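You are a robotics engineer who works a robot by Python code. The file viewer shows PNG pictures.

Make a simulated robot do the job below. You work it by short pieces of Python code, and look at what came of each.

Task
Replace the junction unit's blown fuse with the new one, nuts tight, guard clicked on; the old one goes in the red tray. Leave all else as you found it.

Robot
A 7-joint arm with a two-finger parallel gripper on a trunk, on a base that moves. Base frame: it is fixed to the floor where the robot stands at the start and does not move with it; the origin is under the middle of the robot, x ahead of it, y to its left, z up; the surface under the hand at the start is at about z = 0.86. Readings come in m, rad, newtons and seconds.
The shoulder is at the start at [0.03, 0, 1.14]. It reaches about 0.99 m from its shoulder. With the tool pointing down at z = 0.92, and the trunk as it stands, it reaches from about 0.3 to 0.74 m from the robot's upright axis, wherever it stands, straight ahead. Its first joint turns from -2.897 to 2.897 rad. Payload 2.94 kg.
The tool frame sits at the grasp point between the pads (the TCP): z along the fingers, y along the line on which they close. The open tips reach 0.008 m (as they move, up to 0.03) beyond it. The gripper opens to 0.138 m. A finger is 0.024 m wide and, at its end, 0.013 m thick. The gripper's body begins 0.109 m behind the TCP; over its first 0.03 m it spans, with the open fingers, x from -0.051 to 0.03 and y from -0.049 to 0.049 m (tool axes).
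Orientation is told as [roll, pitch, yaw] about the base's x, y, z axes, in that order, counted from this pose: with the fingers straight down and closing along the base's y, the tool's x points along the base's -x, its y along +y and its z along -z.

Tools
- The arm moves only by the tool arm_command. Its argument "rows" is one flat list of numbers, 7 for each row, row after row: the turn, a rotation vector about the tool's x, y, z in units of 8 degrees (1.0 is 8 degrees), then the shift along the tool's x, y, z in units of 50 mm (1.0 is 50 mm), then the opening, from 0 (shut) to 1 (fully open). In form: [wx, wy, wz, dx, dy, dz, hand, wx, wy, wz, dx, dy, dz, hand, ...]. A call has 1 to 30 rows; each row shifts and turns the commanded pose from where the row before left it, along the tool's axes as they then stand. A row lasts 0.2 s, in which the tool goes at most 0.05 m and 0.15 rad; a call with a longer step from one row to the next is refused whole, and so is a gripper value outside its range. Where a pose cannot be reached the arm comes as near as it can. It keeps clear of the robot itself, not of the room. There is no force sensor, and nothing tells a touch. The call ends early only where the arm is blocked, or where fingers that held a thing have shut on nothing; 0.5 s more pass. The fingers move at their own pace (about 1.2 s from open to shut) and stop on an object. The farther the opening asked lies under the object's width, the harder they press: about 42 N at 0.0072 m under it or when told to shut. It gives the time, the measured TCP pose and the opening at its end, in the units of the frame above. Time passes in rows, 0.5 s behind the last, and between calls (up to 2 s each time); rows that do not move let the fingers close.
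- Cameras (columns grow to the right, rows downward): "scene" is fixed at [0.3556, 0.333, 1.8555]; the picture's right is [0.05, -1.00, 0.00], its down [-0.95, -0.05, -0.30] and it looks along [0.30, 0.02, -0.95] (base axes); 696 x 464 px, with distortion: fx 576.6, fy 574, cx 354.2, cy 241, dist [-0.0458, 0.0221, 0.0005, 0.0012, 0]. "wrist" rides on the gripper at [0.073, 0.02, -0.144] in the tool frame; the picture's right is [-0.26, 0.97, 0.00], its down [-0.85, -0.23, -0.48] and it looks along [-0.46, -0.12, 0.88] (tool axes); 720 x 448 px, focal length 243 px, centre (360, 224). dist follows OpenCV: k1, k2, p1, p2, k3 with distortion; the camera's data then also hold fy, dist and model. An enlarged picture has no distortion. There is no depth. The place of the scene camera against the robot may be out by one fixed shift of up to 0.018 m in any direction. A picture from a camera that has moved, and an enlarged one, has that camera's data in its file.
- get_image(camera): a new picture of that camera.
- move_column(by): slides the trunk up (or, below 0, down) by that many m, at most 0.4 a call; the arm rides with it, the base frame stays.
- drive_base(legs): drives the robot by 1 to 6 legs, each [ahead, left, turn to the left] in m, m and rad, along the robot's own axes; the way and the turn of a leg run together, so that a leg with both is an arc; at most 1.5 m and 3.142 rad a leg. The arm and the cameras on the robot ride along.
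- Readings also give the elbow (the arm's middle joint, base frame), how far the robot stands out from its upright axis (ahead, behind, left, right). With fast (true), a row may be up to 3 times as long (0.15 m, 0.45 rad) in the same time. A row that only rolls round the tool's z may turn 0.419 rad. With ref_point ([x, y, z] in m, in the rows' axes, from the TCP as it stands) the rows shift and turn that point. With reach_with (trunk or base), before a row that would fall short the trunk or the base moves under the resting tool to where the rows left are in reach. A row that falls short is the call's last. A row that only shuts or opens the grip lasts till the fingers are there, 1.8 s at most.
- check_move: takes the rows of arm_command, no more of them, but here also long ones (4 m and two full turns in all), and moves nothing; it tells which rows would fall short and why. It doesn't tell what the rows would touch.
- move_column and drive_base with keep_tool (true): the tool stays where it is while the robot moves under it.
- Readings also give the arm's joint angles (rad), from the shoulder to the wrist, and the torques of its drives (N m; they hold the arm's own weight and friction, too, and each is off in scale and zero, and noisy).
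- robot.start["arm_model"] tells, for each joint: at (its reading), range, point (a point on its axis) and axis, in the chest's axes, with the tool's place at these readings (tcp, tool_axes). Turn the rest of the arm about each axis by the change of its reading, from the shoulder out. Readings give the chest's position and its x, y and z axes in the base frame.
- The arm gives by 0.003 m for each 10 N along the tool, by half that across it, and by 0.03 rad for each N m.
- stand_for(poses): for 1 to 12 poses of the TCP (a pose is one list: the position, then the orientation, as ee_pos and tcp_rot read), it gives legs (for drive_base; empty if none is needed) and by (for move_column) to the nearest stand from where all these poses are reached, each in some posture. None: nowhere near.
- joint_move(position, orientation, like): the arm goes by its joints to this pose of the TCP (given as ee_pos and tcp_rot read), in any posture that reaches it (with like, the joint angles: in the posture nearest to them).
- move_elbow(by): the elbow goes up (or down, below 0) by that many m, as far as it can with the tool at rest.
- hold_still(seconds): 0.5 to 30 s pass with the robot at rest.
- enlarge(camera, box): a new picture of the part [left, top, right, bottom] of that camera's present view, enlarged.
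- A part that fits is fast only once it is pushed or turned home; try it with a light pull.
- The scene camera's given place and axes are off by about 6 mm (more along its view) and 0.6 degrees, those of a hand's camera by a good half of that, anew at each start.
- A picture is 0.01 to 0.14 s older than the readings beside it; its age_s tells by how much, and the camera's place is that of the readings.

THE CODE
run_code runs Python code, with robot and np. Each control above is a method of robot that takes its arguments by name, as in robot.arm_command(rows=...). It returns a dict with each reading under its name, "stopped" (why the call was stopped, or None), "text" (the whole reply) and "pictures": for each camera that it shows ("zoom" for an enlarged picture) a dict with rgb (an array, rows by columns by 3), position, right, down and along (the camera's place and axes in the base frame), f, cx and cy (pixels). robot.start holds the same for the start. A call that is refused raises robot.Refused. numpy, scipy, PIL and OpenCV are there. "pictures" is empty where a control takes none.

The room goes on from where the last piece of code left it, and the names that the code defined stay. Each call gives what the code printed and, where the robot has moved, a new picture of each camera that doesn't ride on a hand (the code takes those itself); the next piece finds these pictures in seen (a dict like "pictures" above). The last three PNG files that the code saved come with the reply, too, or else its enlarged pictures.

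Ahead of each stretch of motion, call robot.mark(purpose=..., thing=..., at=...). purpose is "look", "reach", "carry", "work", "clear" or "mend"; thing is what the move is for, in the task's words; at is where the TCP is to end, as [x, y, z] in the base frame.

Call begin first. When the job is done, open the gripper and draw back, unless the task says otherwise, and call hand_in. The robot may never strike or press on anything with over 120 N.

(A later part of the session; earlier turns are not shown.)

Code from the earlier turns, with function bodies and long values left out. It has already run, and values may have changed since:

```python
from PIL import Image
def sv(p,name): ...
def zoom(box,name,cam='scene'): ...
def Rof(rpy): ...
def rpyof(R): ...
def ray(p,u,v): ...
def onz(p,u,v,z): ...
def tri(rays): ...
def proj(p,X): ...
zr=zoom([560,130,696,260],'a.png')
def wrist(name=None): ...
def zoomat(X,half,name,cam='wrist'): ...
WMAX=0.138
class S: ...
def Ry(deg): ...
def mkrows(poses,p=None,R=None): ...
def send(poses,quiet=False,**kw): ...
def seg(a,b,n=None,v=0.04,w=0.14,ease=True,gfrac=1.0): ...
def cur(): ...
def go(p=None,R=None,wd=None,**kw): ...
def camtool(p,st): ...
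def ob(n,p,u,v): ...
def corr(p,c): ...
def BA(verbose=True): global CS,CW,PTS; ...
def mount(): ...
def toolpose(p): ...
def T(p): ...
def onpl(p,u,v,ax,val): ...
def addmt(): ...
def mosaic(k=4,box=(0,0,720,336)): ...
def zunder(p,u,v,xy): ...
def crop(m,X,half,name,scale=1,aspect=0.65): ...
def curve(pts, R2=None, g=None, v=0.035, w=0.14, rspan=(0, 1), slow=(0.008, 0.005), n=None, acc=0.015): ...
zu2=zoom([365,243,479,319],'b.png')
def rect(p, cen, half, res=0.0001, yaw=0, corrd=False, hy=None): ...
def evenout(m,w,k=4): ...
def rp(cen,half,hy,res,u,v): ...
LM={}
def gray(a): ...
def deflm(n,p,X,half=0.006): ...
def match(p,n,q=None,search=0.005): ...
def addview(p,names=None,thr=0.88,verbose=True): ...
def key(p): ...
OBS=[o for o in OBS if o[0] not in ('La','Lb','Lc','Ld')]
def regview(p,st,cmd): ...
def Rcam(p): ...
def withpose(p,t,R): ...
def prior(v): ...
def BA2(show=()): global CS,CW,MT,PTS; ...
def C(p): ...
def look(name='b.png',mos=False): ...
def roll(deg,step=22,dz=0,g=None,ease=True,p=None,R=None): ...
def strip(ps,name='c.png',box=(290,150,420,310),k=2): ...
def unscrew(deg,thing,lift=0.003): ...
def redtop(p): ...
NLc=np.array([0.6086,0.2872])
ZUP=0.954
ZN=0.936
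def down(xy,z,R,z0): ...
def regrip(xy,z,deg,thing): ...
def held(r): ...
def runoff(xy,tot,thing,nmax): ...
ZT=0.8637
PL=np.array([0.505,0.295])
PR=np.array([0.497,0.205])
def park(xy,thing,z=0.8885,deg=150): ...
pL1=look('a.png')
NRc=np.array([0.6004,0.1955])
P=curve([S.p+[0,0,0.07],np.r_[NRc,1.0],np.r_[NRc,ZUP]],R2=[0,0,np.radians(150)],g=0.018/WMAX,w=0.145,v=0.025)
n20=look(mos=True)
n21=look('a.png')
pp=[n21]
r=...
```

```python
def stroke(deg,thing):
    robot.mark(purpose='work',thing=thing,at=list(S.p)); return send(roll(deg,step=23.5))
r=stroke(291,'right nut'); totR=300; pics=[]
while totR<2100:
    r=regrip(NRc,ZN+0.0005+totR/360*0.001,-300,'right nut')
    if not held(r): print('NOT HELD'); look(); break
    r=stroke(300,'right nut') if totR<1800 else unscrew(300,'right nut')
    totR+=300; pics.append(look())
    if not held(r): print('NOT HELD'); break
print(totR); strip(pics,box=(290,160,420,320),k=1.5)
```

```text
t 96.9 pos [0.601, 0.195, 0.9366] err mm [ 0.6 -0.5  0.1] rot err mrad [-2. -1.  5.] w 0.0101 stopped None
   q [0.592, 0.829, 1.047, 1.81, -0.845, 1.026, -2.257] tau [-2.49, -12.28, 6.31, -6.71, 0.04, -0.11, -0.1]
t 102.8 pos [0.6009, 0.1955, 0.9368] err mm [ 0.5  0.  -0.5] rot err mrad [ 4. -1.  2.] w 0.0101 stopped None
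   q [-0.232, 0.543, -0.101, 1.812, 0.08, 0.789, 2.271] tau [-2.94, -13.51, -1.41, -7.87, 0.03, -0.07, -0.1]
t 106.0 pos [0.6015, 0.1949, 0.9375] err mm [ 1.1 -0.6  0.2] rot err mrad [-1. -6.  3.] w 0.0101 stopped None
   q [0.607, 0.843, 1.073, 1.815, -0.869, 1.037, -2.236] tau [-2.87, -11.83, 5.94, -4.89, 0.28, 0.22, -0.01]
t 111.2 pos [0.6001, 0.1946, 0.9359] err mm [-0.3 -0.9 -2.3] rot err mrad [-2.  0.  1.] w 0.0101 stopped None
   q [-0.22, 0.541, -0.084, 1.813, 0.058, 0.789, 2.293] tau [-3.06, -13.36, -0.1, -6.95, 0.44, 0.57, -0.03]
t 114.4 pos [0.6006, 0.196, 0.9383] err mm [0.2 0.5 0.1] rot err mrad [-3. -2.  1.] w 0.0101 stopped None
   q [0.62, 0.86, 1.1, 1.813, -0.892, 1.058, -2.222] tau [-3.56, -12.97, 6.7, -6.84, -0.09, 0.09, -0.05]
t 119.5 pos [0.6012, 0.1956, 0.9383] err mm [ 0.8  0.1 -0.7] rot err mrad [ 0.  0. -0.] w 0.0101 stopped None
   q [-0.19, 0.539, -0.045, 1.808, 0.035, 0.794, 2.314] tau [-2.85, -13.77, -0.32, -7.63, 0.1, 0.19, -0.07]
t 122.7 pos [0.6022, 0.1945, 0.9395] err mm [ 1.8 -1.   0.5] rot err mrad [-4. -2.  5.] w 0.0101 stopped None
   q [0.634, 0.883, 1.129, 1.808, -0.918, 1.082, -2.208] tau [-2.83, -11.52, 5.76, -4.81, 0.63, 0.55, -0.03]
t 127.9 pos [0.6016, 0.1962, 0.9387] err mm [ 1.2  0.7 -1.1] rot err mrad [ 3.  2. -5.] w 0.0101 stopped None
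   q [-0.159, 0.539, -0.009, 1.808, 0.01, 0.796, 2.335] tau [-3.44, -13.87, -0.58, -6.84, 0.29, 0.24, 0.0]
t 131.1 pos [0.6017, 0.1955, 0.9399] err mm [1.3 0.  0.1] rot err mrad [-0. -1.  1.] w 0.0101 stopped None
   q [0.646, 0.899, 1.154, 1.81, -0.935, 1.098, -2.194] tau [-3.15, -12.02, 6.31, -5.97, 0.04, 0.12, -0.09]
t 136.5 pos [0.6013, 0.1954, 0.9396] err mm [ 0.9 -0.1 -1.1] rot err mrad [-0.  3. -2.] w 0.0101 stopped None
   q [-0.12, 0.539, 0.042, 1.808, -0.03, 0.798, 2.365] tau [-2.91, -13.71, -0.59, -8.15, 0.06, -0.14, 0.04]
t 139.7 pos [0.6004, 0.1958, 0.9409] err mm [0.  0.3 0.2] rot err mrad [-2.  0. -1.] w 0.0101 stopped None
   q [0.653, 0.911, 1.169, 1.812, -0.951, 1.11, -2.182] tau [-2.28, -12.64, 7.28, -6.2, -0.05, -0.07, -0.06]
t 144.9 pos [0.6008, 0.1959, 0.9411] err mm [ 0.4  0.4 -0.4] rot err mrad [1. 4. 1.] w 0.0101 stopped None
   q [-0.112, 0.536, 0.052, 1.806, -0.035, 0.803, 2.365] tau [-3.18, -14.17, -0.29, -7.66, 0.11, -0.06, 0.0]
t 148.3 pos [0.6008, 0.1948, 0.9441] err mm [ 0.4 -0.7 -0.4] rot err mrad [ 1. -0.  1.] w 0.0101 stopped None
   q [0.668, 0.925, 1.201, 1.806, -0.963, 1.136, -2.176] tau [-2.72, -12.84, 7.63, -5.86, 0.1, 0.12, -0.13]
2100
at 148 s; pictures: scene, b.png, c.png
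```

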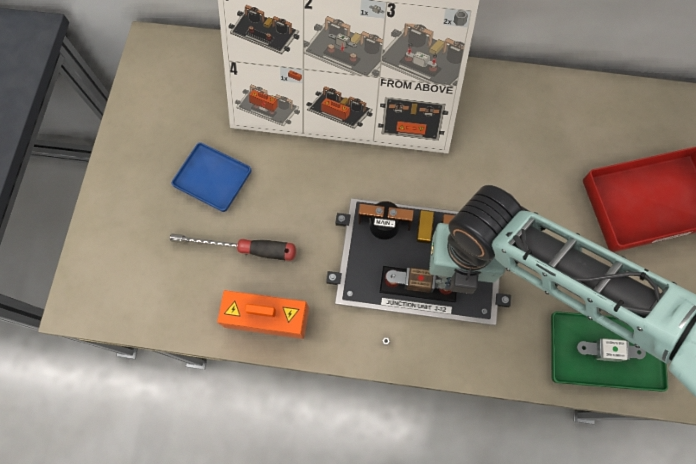

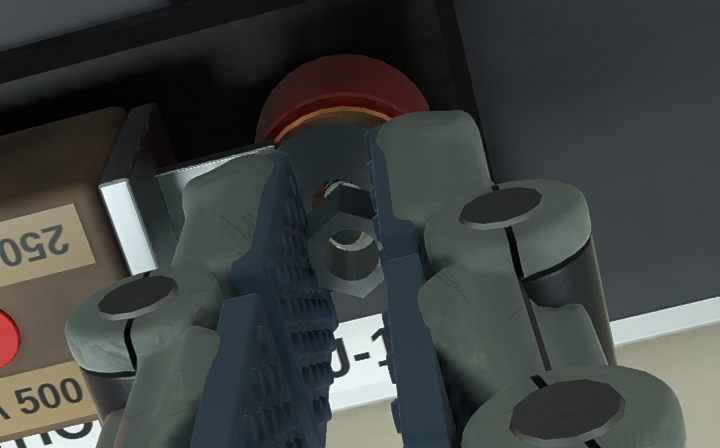

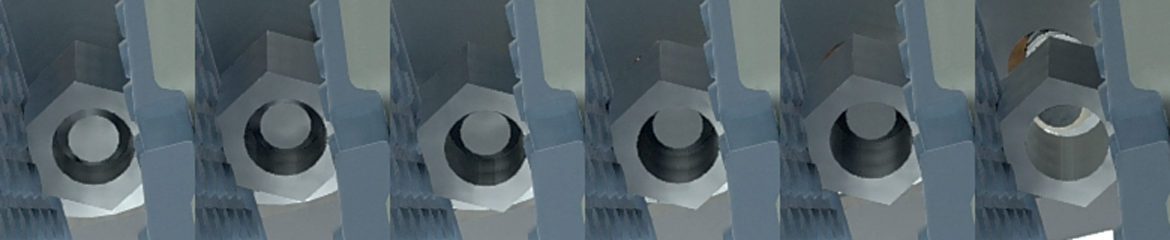

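```python
nRfree=pics[-1]
r=park(PR,'right nut',z=0.889,deg=60); pR0=look(None)
robot.mark(purpose='clear',thing='right nut',at=list(S.p+[0,0,0.012]))
r=send([(S.p,S.R,0.018/WMAX),(S.p+[0,0,0.012],S.R,0.018/WMAX)])
pR1=look('a.png')
FC=(NLc+NRc)/2
robot.mark(purpose='reach',thing='blown fuse',at=[*FC,0.965])
P=curve([S.p+[0,0,0.075],np.r_[FC,1.01],np.r_[FC,0.965]],R2=[0,0,np.radians(30)],g=0.05/WMAX,w=0.145,v=0.03)
r=send(P)
n30=look(None,mos=True); m30=S.m
f30=zoomat([*FC,0.92],110,'b.png')
Image.fromarray(rect(m30,[*FC,0.9251],0.06,res=0.00015,yaw=-5,hy=0.03)).save('c.png')
```

```text
11
t 150.8 pos [0.496, 0.2044, 0.8886] err mm [-1.  -0.6 -0.4] rot err mrad [-0.  8. -2.] w 0.0101 stopped None
   q [0.581, 0.691, 0.956, 2.178, -0.881, 0.738, -1.019] tau [-2.7, -10.49, 4.39, -5.23, 0.19, 0.03, -0.03]
t 151.9 pos [0.4984, 0.2052, 0.8998] err mm [ 1.4  0.2 -1.2] rot err mrad [-2. -2. -0.] w 0.0183 stopped None
   q [0.604, 0.663, 0.986, 2.182, -0.852, 0.75, -1.038] tau [-3.45, -10.27, 4.35, -5.85, 0.24, 0.13, -0.04]
t 153.9 pos [0.6041, 0.2415, 0.9633] err mm [-0.4  0.1 -1.7] rot err mrad [-1.  5.  0.] w 0.0499 stopped None
   q [0.41, 0.721, 0.911, 1.74, -0.654, 1.021, -0.737] tau [-2.64, -13.14, 5.21, -6.95, 0.24, 0.0, -0.03]
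[('M+a', 0.99, (0.5, -0.3)), ('M+b', 0.99, (0.5, -0.4)), ('oF1', 0.98, (0.4, 0.9))]
at 154 s; pictures: scene, a.png, b.png, c.png
```

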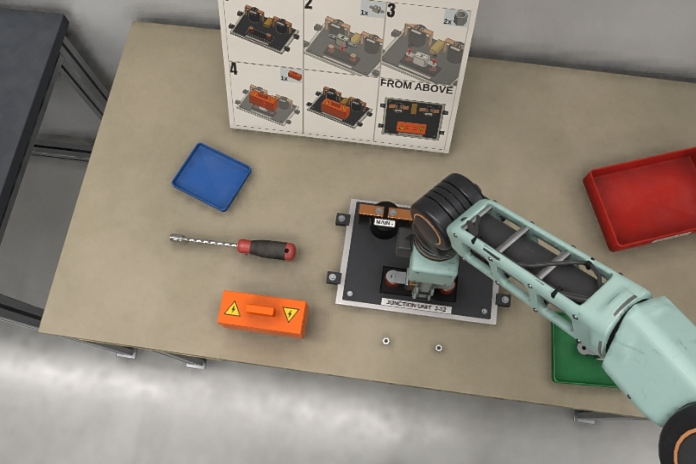

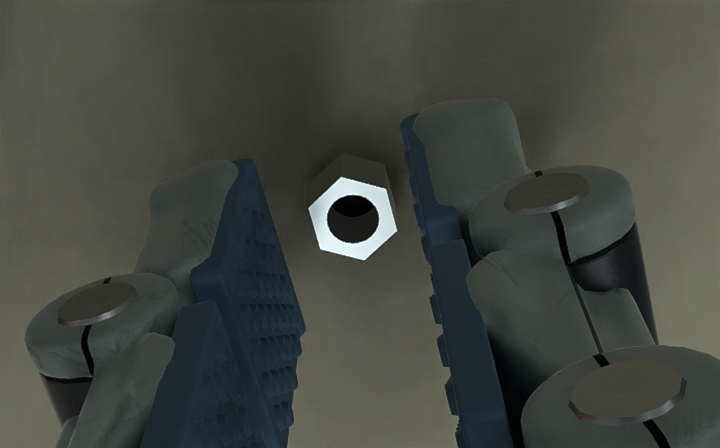

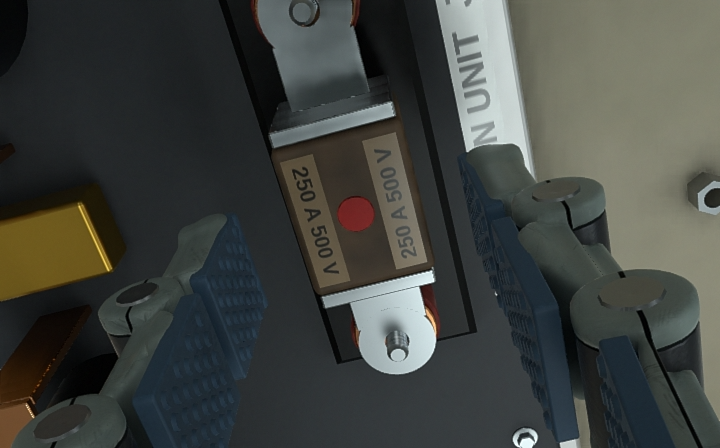

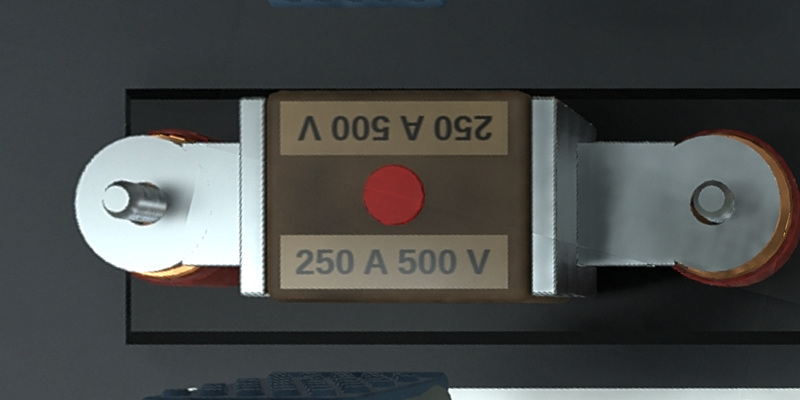

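```python
OBS=[o for o in OBS if not(o[0]=='oF1' and key(o[1])==key(m30))]; LM.pop('oF1'); LM.pop('oF2')
ob('NL0',f30,398,355); ob('NR0',f30,305,12.5)
F0=np.array([0.6048,0.2415,0.927])
robot.mark(purpose='reach',thing='blown fuse',at=list(F0))
g=0.042/WMAX
r=send([(np.r_[F0[:2],z],S.R,g) for z in (0.955,0.94,0.93,0.927,0.927)]+[(F0,S.R,0)])
n31=look(None,mos=True); m31=S.m
if abs(r['width']-0.03)<0.003:
    robot.mark(purpose='carry',thing='blown fuse',at=list(F0+[0,0,0.02]))
    r=send([(F0+[0,0,z],S.R,0) for z in (0.003,0.007,0.012,0.02)])
    n32=look(None,mos=True); m32=S.m
    crop(m31,(1410,800),400,'a.png',1,aspect=1); crop(m32,(1410,800),400,'b.png',1,aspect=1)
print([onz(C(zr),*q,z) for q,z in (((218,143),0.9),((606,60),0.9),((318,411),0.9),((188,180),ZT),((284,431),ZT),((570,92),ZT+0.003))])
a=onz(C(zr),284,431,ZT); print(zunder(zr,316,411,a))
```

```text
t 155.7 pos [0.6062, 0.2411, 0.9259] err mm [ 1.4 -0.4 -1.1] rot err mrad [1. 5. 0.] w 0.0323 stopped None
   q [0.384, 0.78, 0.869, 1.759, -0.714, 0.953, -0.698] tau [-3.02, -13.59, 5.4, -6.06, 0.23, 0.01, 0.03]
[('M+a', 0.97, (0.5, -0.3)), ('M+b', 0.99, (0.5, -0.3))]
t 156.9 pos [0.6038, 0.2418, 0.9478] err mm [-1.   0.3  0.8] rot err mrad [-1.  5.  0.] w 0.0323 stopped None
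   q [0.398, 0.747, 0.894, 1.751, -0.681, 0.991, -0.719] tau [-2.39, -13.71, 5.5, -6.99, 0.2, -0.01, -0.1]
[('M+a', 0.99, (-1.0, -0.1)), ('M+b', 0.99, (-0.9, -0.1))]
[array([ 0.8277, -0.0662,  0.9   ]), array([ 0.8846, -0.2718,  0.9   ]), array([ 0.6842, -0.1046,  0.9   ]), array([ 0.8228, -0.0638,  0.8637]), array([ 0.6846, -0.1029,  0.8637]), array([ 0.8825, -0.271 ,  0.8667])]
(np.float64(0.9005717992039735), 0.0003793596770602576)
at 157 s; pictures: scene, a.png, b.png
```

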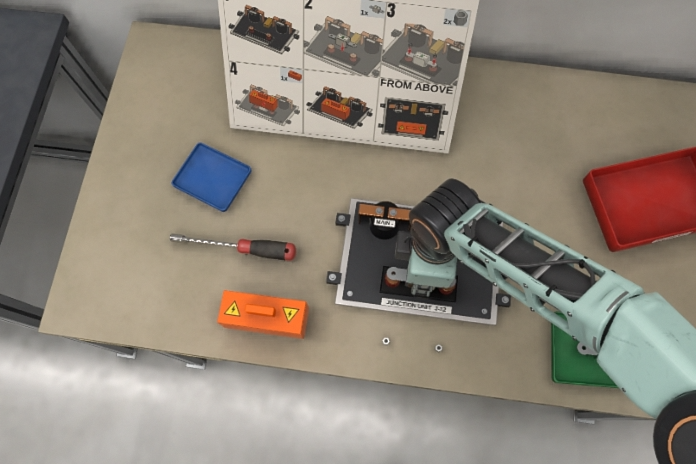

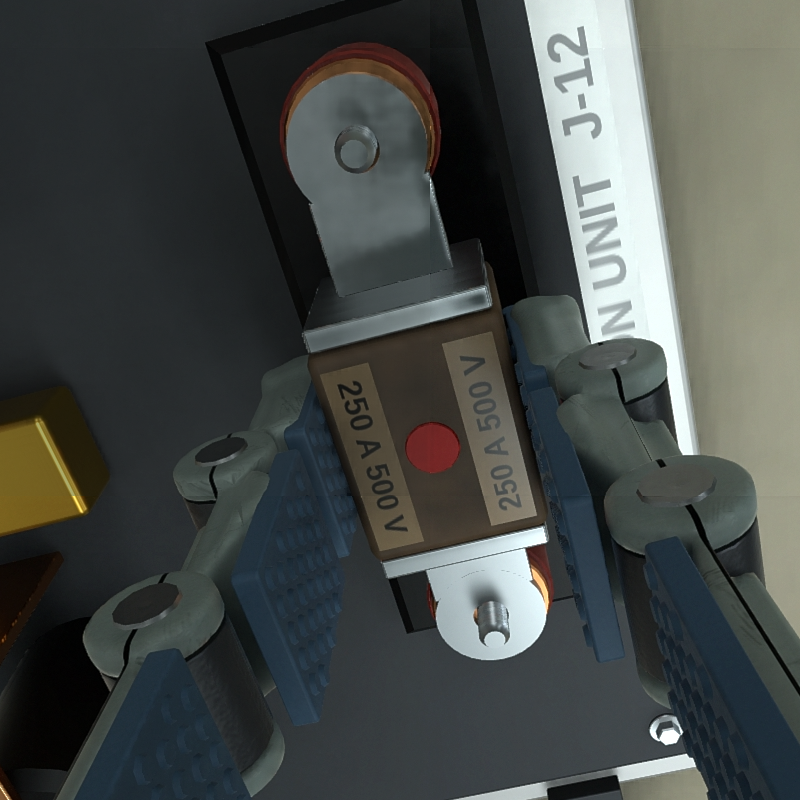

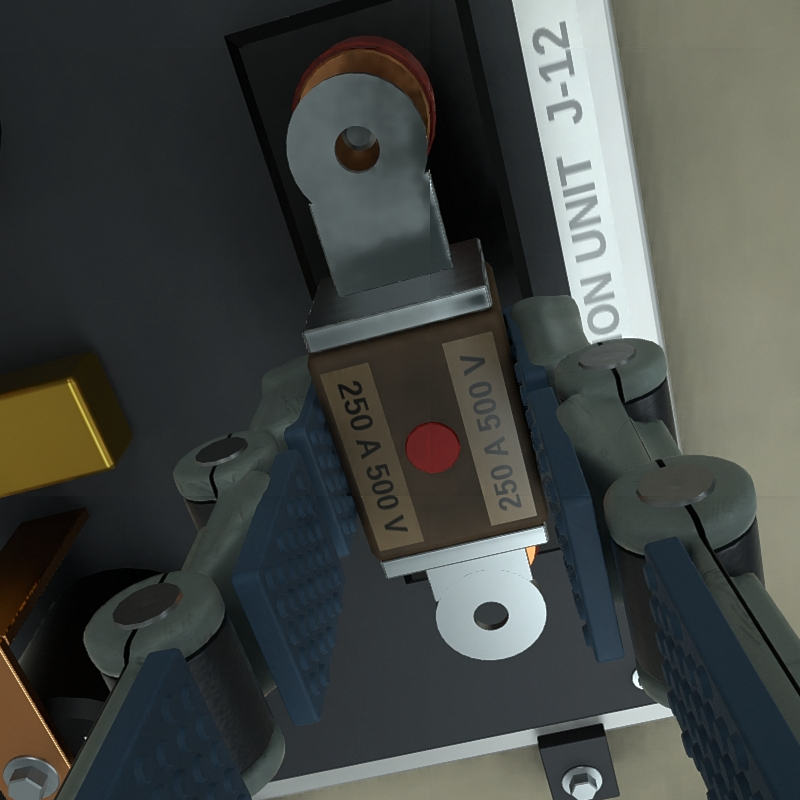

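```python
c31=crop(m31,(1410,800),400,None,1,aspect=1); c32=crop(m32,(1410,800),400,None,1,aspect=1)
ob('NL0',c31,495,639); ob('NR0',c31,354,154)
RT=np.array([0.765,-0.18,0.901])
P=curve([S.p+[0,0,0.07],[0.60,0.05,1.04],[RT[0],RT[1],1.04],[RT[0],RT[1],1.0],RT+[0,0,0.003]],R2=Ry(105.5),v=0.04)+[(RT,Ry(105.5),0)]
print(np.array([p[0] for p in P]))
ck=robot.check_move(rows=mkrows(P))['text']; print(ck)
if 'every row' in ck:
    robot.mark(purpose='carry',thing='blown fuse',at=list(RT))
    r=send(P); wrist('a.png'); zs2=zoom([378,252,462,308],'b.png')
```

```text
[[ 0.6048  0.2381  0.9611]
 [ 0.6064  0.2185  0.9814]
 [ 0.6118  0.1845  0.9976]
 [ 0.6199  0.1483  1.0079]
 [ 0.63    0.1118  1.0149]
 [ 0.6417  0.0754  1.0196]
 [ 0.6548  0.0393  1.0225]
 [ 0.6692  0.0036  1.0236]
 [ 0.6846 -0.0317  1.0229]
 [ 0.701  -0.0664  1.02  ]
 [ 0.7183 -0.1003  1.0142]
 [ 0.736  -0.1328  1.0037]
 [ 0.7528 -0.1611  0.9841]
 [ 0.7624 -0.1761  0.9556]
 [ 0.7647 -0.1796  0.9303]
 [ 0.765  -0.18    0.913 ]
 [ 0.765  -0.18    0.904 ]
 [ 0.765  -0.18    0.901 ]]
every row is in reach
t 161.1 pos [0.765, -0.1801, 0.9009] err mm [ 0.  -0.1 -0.1] rot err mrad [-2.  3. -1.] w 0.0323 stopped None
   q [0.543, 1.463, 1.049, 0.248, -1.044, 1.555, -2.166] tau [-2.91, -20.84, 1.75, -5.94, 0.26, 0.08, -0.01]
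at 161 s; pictures: scene, a.png, b.png
```

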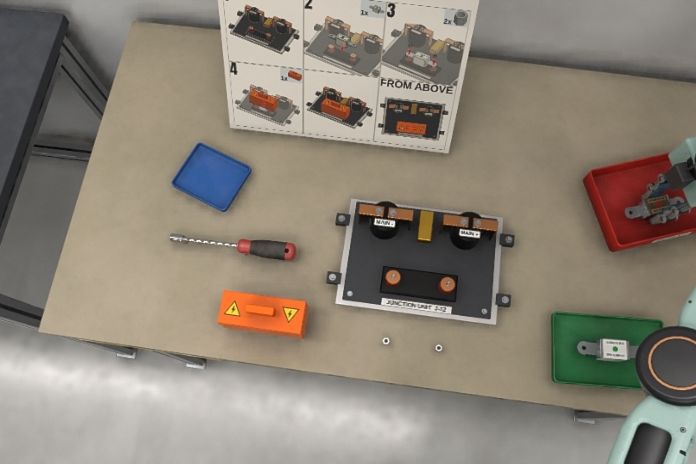

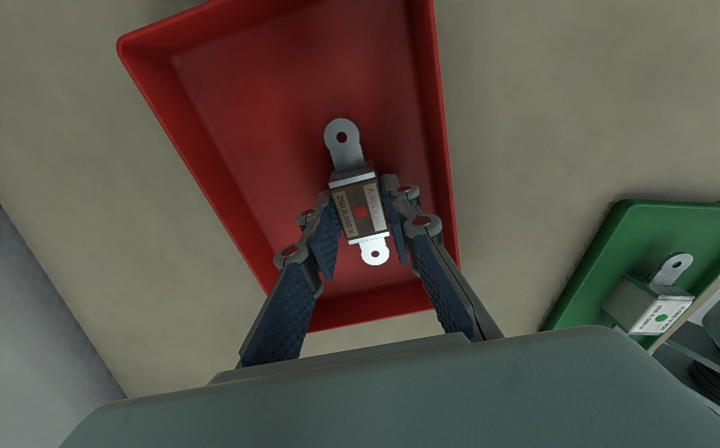

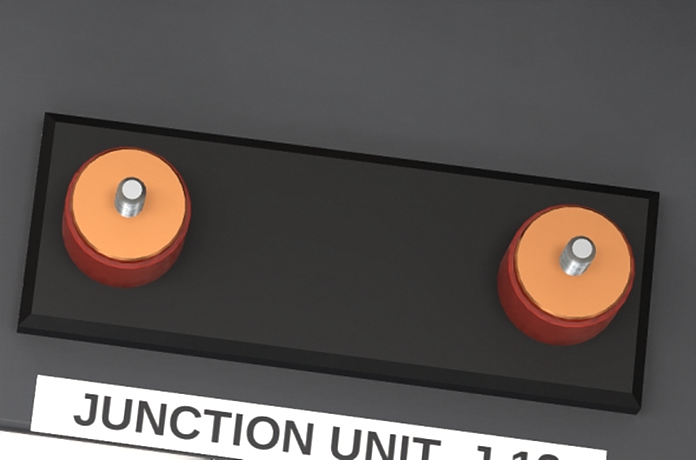

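```python
BA2(show=('NL0','NR0','nh+','nh-','ndot'))
NF=(PTS['nh+']+PTS['nh-'])/2; d=PTS['nh+']-PTS['nh-']; nfy=np.degrees(np.arctan2(d[1],d[0])); print(NF,nfy)
g=0.048/WMAX
robot.mark(purpose='clear',thing='blown fuse',at=list(RT+[0,0,0.035]))
r=send([(RT,S.R,g),(RT+[0,0,0.012],S.R,g),(RT+[0,0,0.035],S.R,g)])
tgt=np.r_[NF[:2],0.94]
P=curve([S.p+[-0.01,0,0.05],np.r_[NF[:2],1.0],tgt],R2=Ry(nfy),v=0.04)
ck=robot.check_move(rows=mkrows(P))['text']; print(ck)
if 'every row' in ck:
    robot.mark(purpose='reach',thing='new fuse',at=list(tgt))
    r=send(P)
    n40=look(None); f40=zoom([240,110,480,260],'b.png','wrist')
    Image.fromarray(rect(f40,NF,0.06,res=0.00015,yaw=nfy-90,hy=0.03)).save('c.png')
```

```text
CW [-0.2  5.8  2.1 -1.7  0.8 -5.2] [0.4 1.6 3.  1.2 1.3 1.6] cam in tool [ 0.067   0.0177 -0.1437] 
CS [  2.8 -12.4   6.4   1.5 -10.1   3.2] rms mm 0.10424172275452061
 view 7 [0.6094 0.2876 0.9397] yaw -125 fit-cmd [ 0.92  0.59 -0.29] [ 1.8 -1.1  1.7]
 view 8 [0.6095 0.2872 0.9407] yaw 175 fit-cmd [0.99 0.17 0.66] [-2.8 -5.2  1.1]
 view 9 [0.6087 0.2876 0.9432] yaw -155 fit-cmd [0.06 0.44 2.18] [ 6.  -1.7 -6.3]
 view 10 [0.6106 0.287  0.953 ] yaw -95 fit-cmd [ 2.   -0.19 -1.03] [-1.5  0.5  2.8]
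 view 11 [0.6021 0.1958 0.9533] yaw -125 fit-cmd [ 1.71  0.33 -0.69] [ 2.8  5.4 -3.7]
 view 12 [0.6048 0.242  0.9634] yaw 85 fit-cmd [ 0.3   0.63 -1.58] [0.3 5.  0.8]
 view 13 [0.6056 0.242  0.9262] yaw 85 fit-cmd [ 0.78  0.52 -0.8 ] [ 1.5  4.7 -0.4]
 view 14 [0.6047 0.2421 0.9476] yaw 85 fit-cmd [-0.09  0.63  0.59] [-0.3  5.3  0.7]
NL0 [0.6091 0.2872 0.9193] [0.3 0.3 3.4]
NR0 [0.601  0.1956 0.9198] [0.3 0.3 3.5]
nh+ [ 0.5075 -0.035   0.8848] [0.5 0.5 3.5]
nh- [ 0.5041 -0.1272  0.8846] [0.7 0.7 3.6]
ndot [ 0.5057 -0.0812  0.8993] [0.6 0.5 3.5]
[ 0.5058 -0.0811  0.8847] 87.88491371824477
t 162.6 pos [0.7651, -0.1789, 0.9354] err mm [ 0.1  1.1 -0.6] rot err mrad [-2.  3.  1.] w 0.048 stopped None
   q [0.524, 1.428, 1.063, 0.201, -1.049, 1.616, -2.185] tau [-3.05, -20.29, 1.63, -5.67, 0.11, 0.08, -0.1]
every row is in reach
t 165.4 pos [0.5066, -0.0819, 0.9378] err mm [ 0.8 -0.8 -2.2] rot err mrad [ 1.  1. -1.] w 0.048 stopped None
   q [1.382, 0.815, 1.196, 2.002, -0.925, 1.016, -1.253] tau [-2.48, -10.33, 7.09, -6.23, 0.28, 0.11, -0.05]
at 165 s; pictures: scene, b.png, c.png
```

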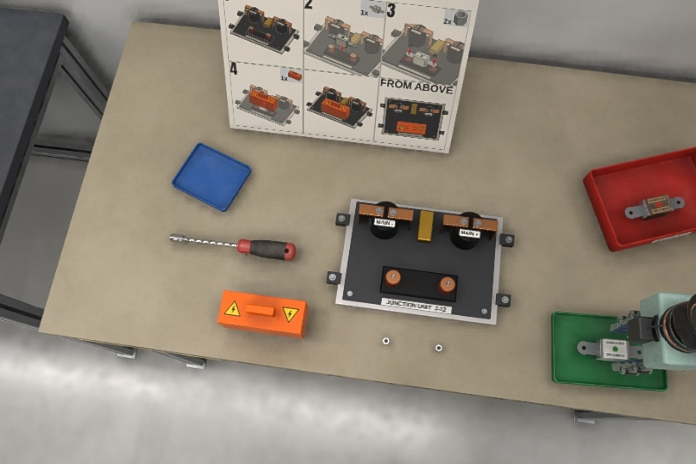

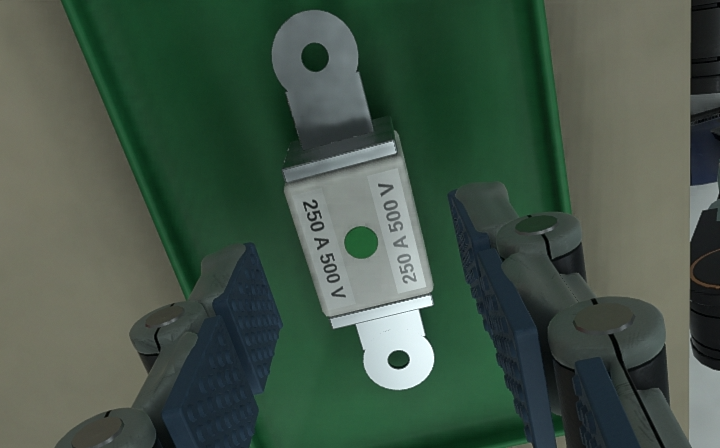

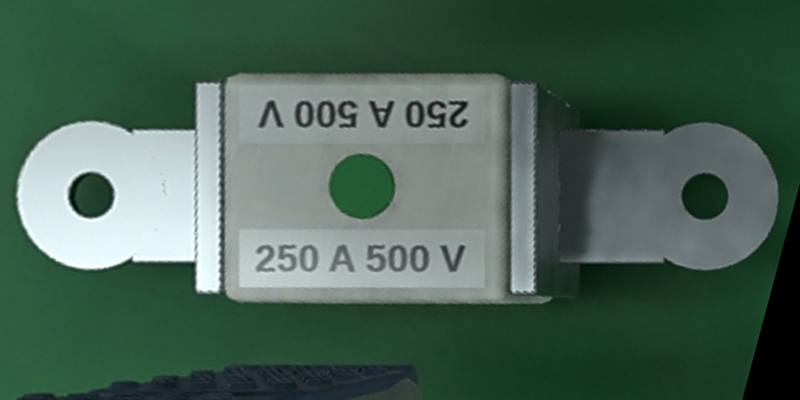

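```python
ob('nh-',f40,315,57); ob('nh+',f40,399,359.5); ob('ndot',f40,361,242)
tg=np.array([0.5058,-0.081,0.902]); g=0.042/WMAX
robot.mark(purpose='reach',thing='new fuse',at=list(tg))
r=send([(np.r_[tg[:2],z],S.R,g) for z in (0.93,0.915,0.905,0.902,0.902)]+[(tg,S.R,0)])
FB=[240,110,492,267]
f41=zoom(FB,'a.png','wrist')
if abs(r['width']-0.0323)<0.001:
    hv=F0+[0,0,0.018]
    P=curve([S.p+[0,0,0.09],[0.55,0.05,1.0],np.r_[F0[:2],1.02],np.r_[F0[:2],0.99],hv],R2=Ry(85),v=0.04)
    print(np.array([p[0] for p in P]))
    robot.mark(purpose='carry',thing='new fuse',at=list(F0))
    r=send(P)
    n42=look(None,mos=True); m42=S.m; c42=crop(m42,(1410,800),400,'b.png',1,aspect=1)
    zs3=zoom([378,252,462,308],'c.png')
```

```text
t 167.1 pos [0.5064, -0.0838, 0.9008] err mm [ 0.6 -2.8 -1.2] rot err mrad [1. 1. 1.] w 0.032 stopped None
   q [1.335, 0.874, 1.122, 2.011, -1.005, 0.962, -1.206] tau [-2.78, -11.42, 6.56, -5.75, 0.16, 0.04, -0.04]
[[ 0.5063 -0.0794  0.917 ]
 [ 0.5107 -0.0661  0.9428]
 [ 0.5204 -0.0359  0.9653]
 [ 0.5315 -0.0009  0.9792]
 [ 0.5429  0.0357  0.9883]
 [ 0.5544  0.0728  0.9944]
 [ 0.5658  0.1103  0.998 ]
 [ 0.5772  0.1479  0.9992]
 [ 0.5884  0.1856  0.9969]
 [ 0.5981  0.2185  0.9886]
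 [ 0.6037  0.2376  0.9717]
 [ 0.6048  0.2414  0.9543]
 [ 0.6048  0.2415  0.945 ]]
t 170.3 pos [0.6058, 0.2413, 0.9435] err mm [ 1.  -0.2 -1.5] rot err mrad [ 1.  3. -4.] w 0.032 stopped None
   q [0.504, 0.876, 1.089, 1.749, -0.873, 1.089, -0.588] tau [-3.45, -13.23, 6.94, -6.69, 0.29, -0.04, 0.01]
[('M+a', 0.99, (-0.4, 0.3)), ('M+b', 0.99, (-0.4, 0.4)), ('L2', 0.95, (-0.1, 0.2)), ('L3', 0.94, (-0.2, 0.3))]
at 170 s; pictures: scene, a.png, b.png, c.png
```

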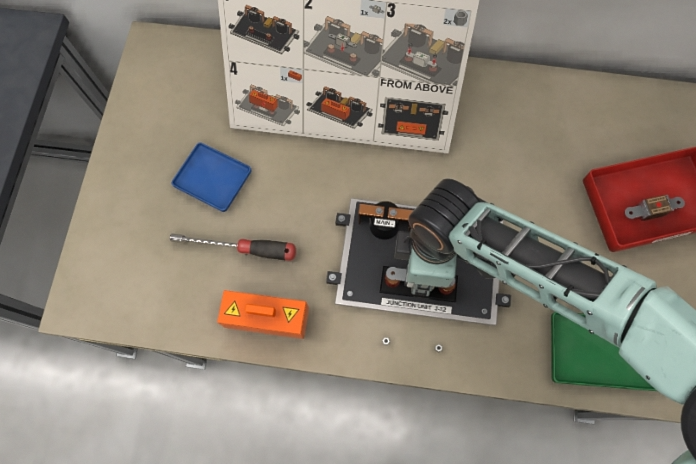

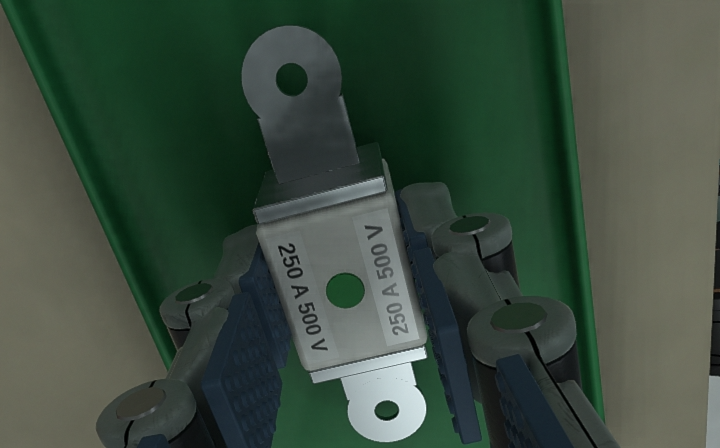

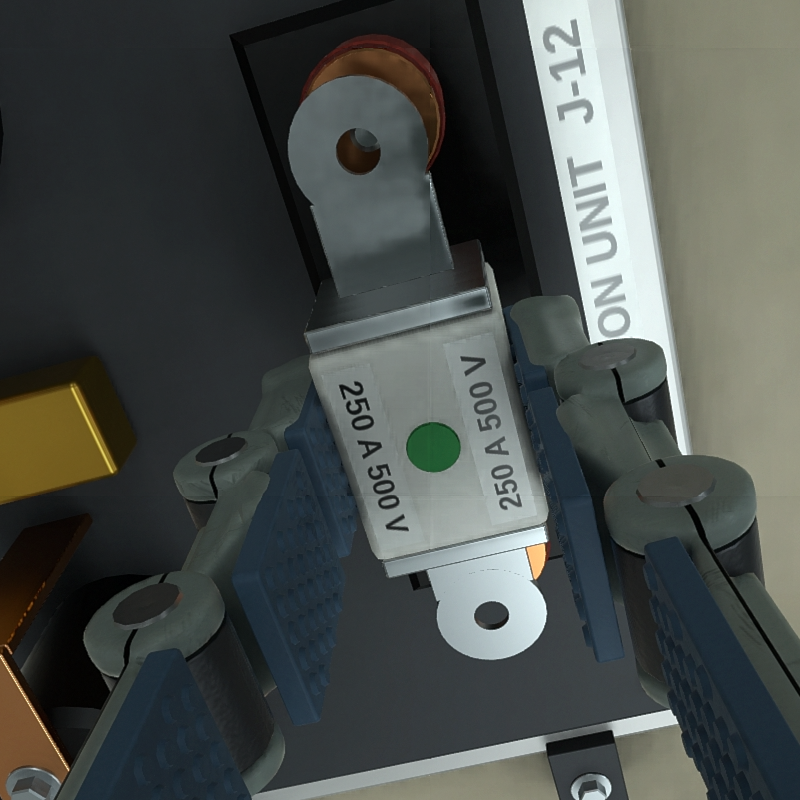

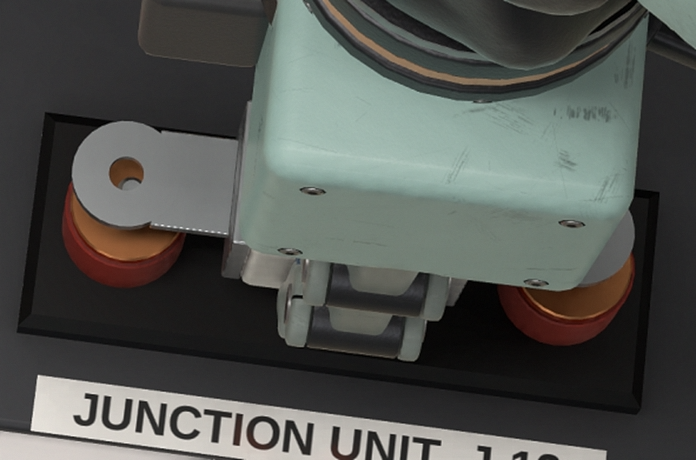

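```python
ob('NR0',c42,365,137); ob('hL',c42,491.5,615); ob('hL',zs3,126.5,173)
BA2(show=('NL0','NR0','hL'))
zl=PTS['hL'][2]
for z in (zl,0.928):
    eR=onz(C(c42),358.5,151,z)-onz(C(c42),365,137,0.9195)
    eL=onz(C(zs3),126.5,173,z)-onz(C(zs2),132,189,0.9195); eL2=onz(C(c42),491.5,615,z)-PTS['NL0']
    print(eR*1000,eL*1000,eL2*1000)
```

```text
CW [-0.1  5.7  2.  -1.9  0.7 -5.8] [0.3 1.6 3.  1.2 1.2 1.4] cam in tool [ 0.067   0.0178 -0.1437] 
CS [  2.7 -12.9   6.8   1.  -10.1   2.7] rms mm 0.1070281064791668
 view 9 [0.6087 0.2877 0.9432] yaw -155 fit-cmd [0.07 0.5  2.17] [ 6.  -1.7 -6.3]
 view 10 [0.6106 0.2871 0.9529] yaw -95 fit-cmd [ 1.97 -0.14 -1.09] [-1.5  0.6  2.8]
 view 11 [0.6022 0.1959 0.9533] yaw -125 fit-cmd [ 1.75  0.42 -0.75] [ 2.8  5.5 -3.7]
 view 12 [0.6049 0.242  0.9633] yaw 85 fit-cmd [ 0.36  0.65 -1.66] [0.4 5.  0.7]
 view 13 [0.6057 0.2421 0.9261] yaw 85 fit-cmd [ 0.88  0.55 -0.87] [ 1.6  4.7 -0.6]
 view 14 [0.6047 0.2421 0.9476] yaw 85 fit-cmd [-0.09  0.61  0.57] [-0.3  5.2  0.7]
 view 15 [ 0.506  -0.081   0.9381] yaw 88 fit-cmd [ 0.13  0.12 -1.86] [ 0.1  0.8 -0.8]
 view 16 [0.6066 0.242  0.944 ] yaw 85 fit-cmd [ 1.76  0.48 -1.  ] [ 0.8  2.9 -2.7]
NL0 [0.6091 0.2872 0.9195] [0.2 0.3 3.4]
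NR0 [0.6011 0.1958 0.9201] [0.2 0.3 3.4]
hL [0.6106 0.2887 0.927 ] [0.3 0.3 3.4]
[0.9312 0.7307 7.5005] [1.3661 1.5656 7.5005] [1.6028 1.5655 7.5242]
[0.8123 0.6059 8.5   ] [1.1065 1.6112 8.5   ] [1.4324 0.869  8.5237]
at 170 s; pictures: none, as the robot has not moved
```

```python
F1=F0+[-0.0010,-0.0008,0]
r=send([(F1+[0,0,z],Ry(85.1),0) for z in (0.016,0.0135)])
f43=zoom(FB,'a.png','wrist'); regview(f43,S.last,(S.p.copy(),S.R.copy()))
f43b=zoom([282,100,402,175],'b.png','wrist')
zs4=zoom([378,252,462,308],'c.png')
```

```text
t 171.1 pos [0.6054, 0.2401, 0.9395] err mm [ 1.6 -0.6 -1. ] rot err mrad [ 1.  3. -5.] w 0.032 stopped None
   q [0.506, 0.878, 1.084, 1.758, -0.878, 1.079, -0.585] tau [-3.11, -13.5, 7.02, -6.33, 0.15, 0.12, -0.02]
at 171 s; pictures: scene, a.png, b.png, c.png
```

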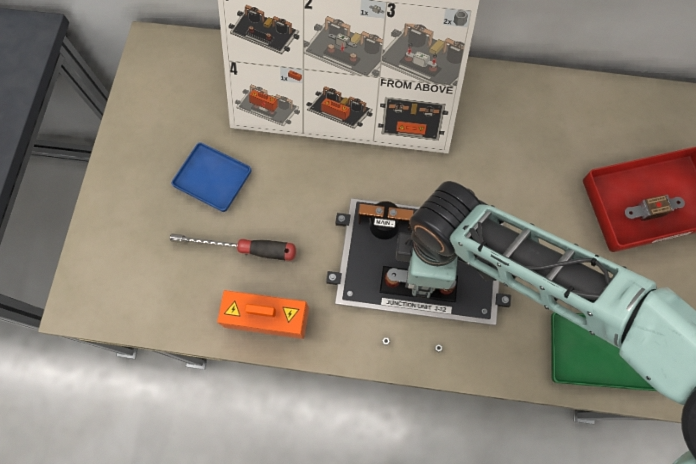

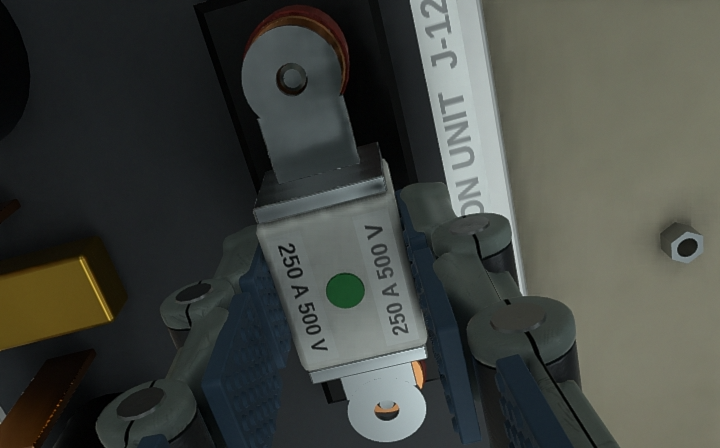

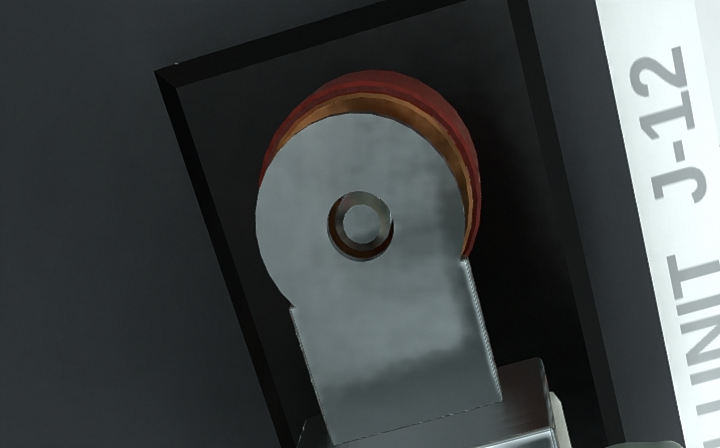

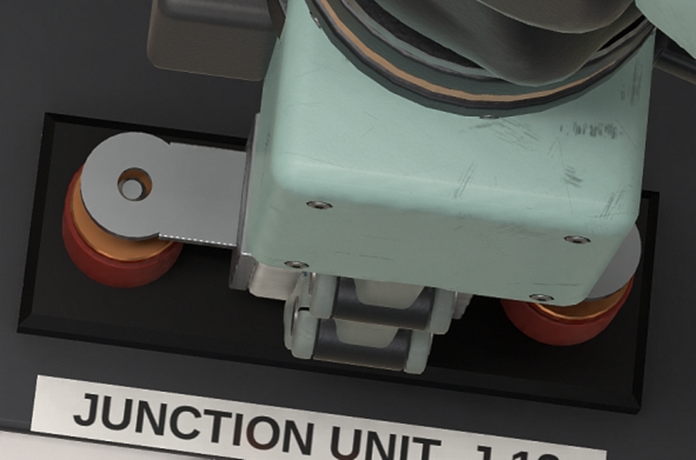

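```python
F1=F1+[0,0.0003,0]
r=send([(F1+[0,0,z],S.R,0) for z in (0.011,0.008,0.005,0.002,0.0,-0.001)])
f44=zoom(FB,'a.png','wrist')
zs5=zoom([378,252,462,308],'c.png')
print([onz(C(pL1),350,213,ZT+0.0085),onz(C(pR1),353,218.5,ZT+0.0085),onz(C(f43),687,247,ZT+0.0085)])
znut=zoom([370,317,454,373],'b.png')
```

```text
t 172.3 pos [0.6046, 0.2411, 0.9276] err mm [0.8 0.1 1.6] rot err mrad [ 1.  2. -5.] w 0.032 stopped None
   q [0.492, 0.894, 1.061, 1.765, -0.895, 1.056, -0.572] tau [-3.54, -12.51, 6.18, -5.89, 0.27, 0.0, -0.06]
[array([0.5047, 0.2946, 0.8722]), array([0.4982, 0.2052, 0.8722]), array([0.5062, 0.2943, 0.8722])]
at 172 s; pictures: scene, a.png, c.png, b.png
```

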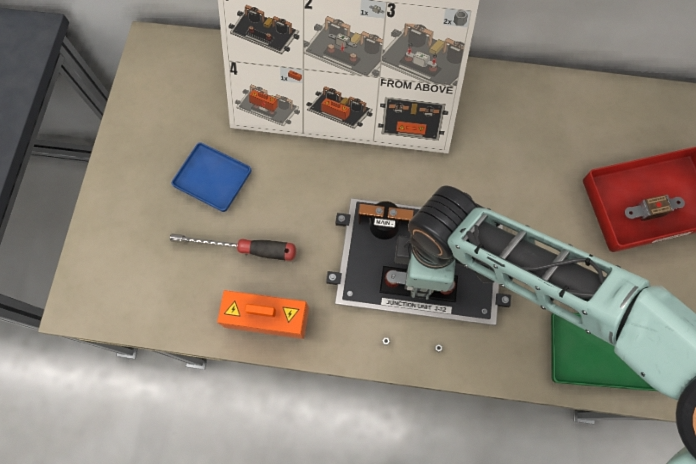

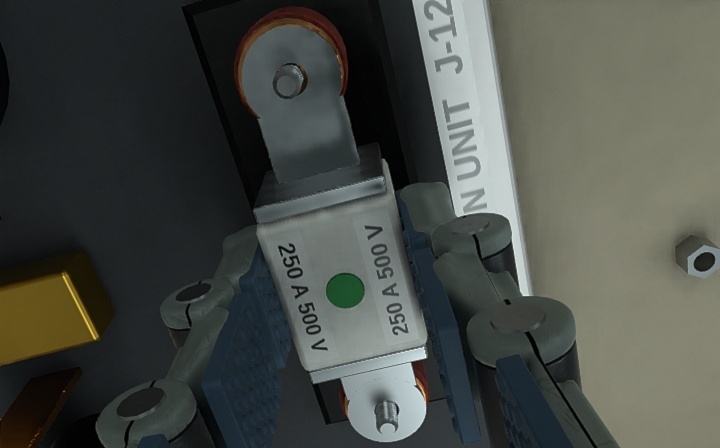

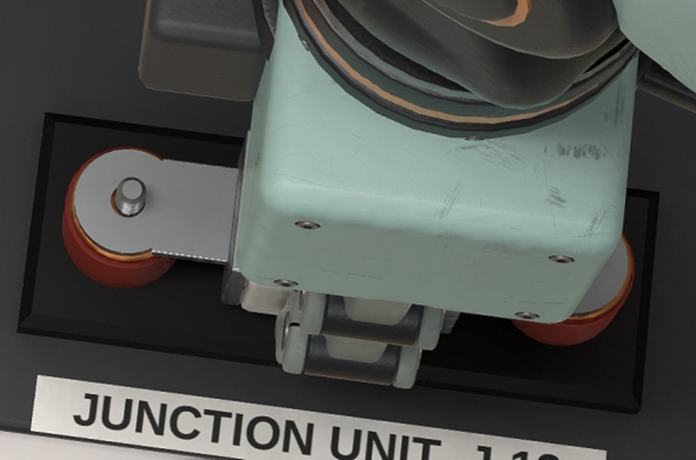

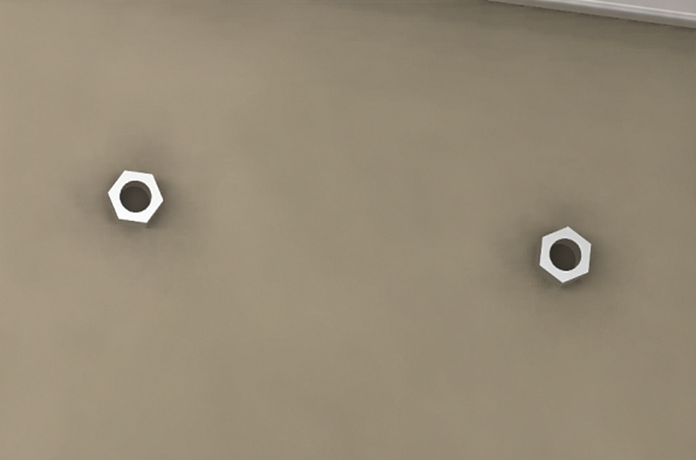

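```python
g=0.044/WMAX
robot.mark(purpose='clear',thing='new fuse',at=list(F1+[0,0,0.03]))
r=send([(F1,S.R,g),(F1+[0,0,0.01],S.R,g),(F1+[0,0,0.03],S.R,g)])
f45=zoom(FB,'a.png','wrist')
print(onz(C(znut),135.5,196,ZT+0.0085),onz(C(znut),565.5,254,ZT+0.0085))
tg=np.r_[PR+[0.0003,0],0.905]
robot.mark(purpose='reach',thing='right nut',at=[*PR,0.889])
P=curve([S.p+[0,0,0.025],np.r_[PR,0.98],tg],R2=Ry(115),g=0.018/WMAX,v=0.03)
P[0]=(P[0][0],P[0][1],g);P[1]=(P[1][0],P[1][1],g)
r=send(P)
n46=look()
```

```text
t 173.6 pos [0.6043, 0.2393, 0.9554] err mm [ 0.5 -1.7 -1.6] rot err mrad [-1.  2. -5.] w 0.0438 stopped None
   q [0.513, 0.85, 1.098, 1.749, -0.846, 1.1, -0.606] tau [-2.8, -12.42, 6.71, -6.39, 0.23, 0.07, -0.13]
[0.5054 0.2944 0.8722] [0.4978 0.205  0.8722]
t 175.5 pos [0.4975, 0.2044, 0.9037] err mm [ 0.2 -0.6 -1.3] rot err mrad [-3.  1.  2.] w 0.0181 stopped None
   q [0.738, 0.827, 1.194, 2.178, -1.038, 0.918, -0.902] tau [-2.66, -10.24, 5.67, -4.95, 0.24, 0.02, -0.12]
at 176 s; pictures: scene, a.png, b.png
```

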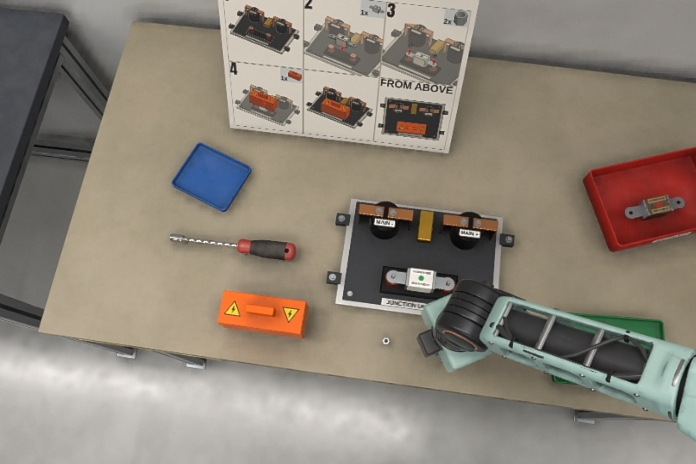

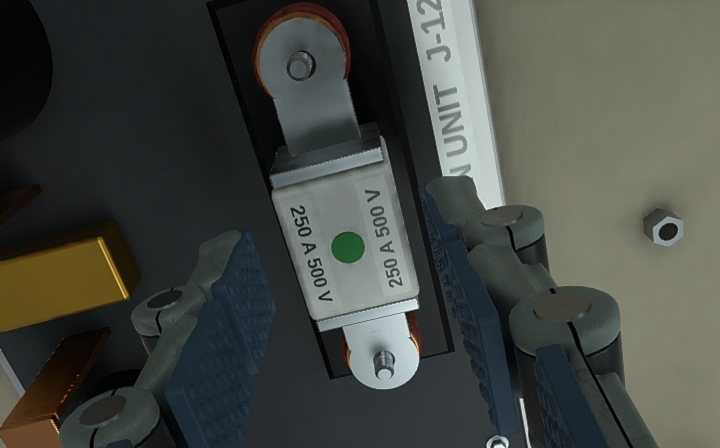

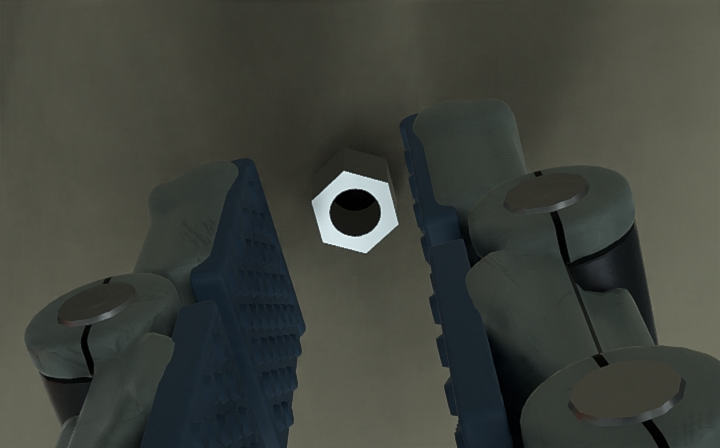

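```python
e=onz(T(n46),355.5,212.5,0.904-0.8722); print(e)
xy=(S.p+S.R@np.r_[e[:2],0]*0.8)[:2]
robot.mark(purpose='reach',thing='right nut',at=[*xy,0.8895])
r=send(down(xy,0.8895,S.R,0.905)); n47=look('a.png')
def tostud(xy,thing,z=0.9485):
    robot.mark(purpose='carry',thing=thing,at=[*xy,0.941])
    P=curve([S.p+[0,0,0.09],np.r_[xy,1.0],np.r_[xy,z]],R2=Ry(175),w=0.145,v=0.025,rspan=(0.03,0.95),slow=(0.005,0.003))
    return send(P)
if held(r):
    r=tostud(NRc,'right nut'); n48=look(mos=True); strip([nRfree,n47,n48],box=(290,150,420,320))
```

```text
[-0.0012  0.0003  0.0318]
t 177.0 pos [0.4967, 0.2053, 0.8881] err mm [ 0.  -0.5 -1.4] rot err mrad [-3.  1.  2.] w 0.0099 stopped None
   q [0.709, 0.846, 1.15, 2.182, -1.075, 0.89, -0.876] tau [-3.04, -9.93, 6.04, -4.99, 0.23, 0.11, -0.05]
t 179.5 pos [0.601, 0.1948, 0.9484] err mm [ 0.6 -0.7 -0.1] rot err mrad [-1.  2. -2.] w 0.0099 stopped None
   q [0.717, 1.056, 1.346, 1.805, -1.098, 1.265, -2.096] tau [-2.49, -12.87, 8.45, -5.13, 0.13, 0.02, 0.03]
[('M-a', 0.93, (0.2, 0.1)), ('M-b', 0.99, (0.1, 0.1)), ('M+a', 0.99, (0.0, -0.3)), ('M+b', 0.99, (0.0, -0.3))]
at 179 s; pictures: scene, a.png, b.png, c.png
```

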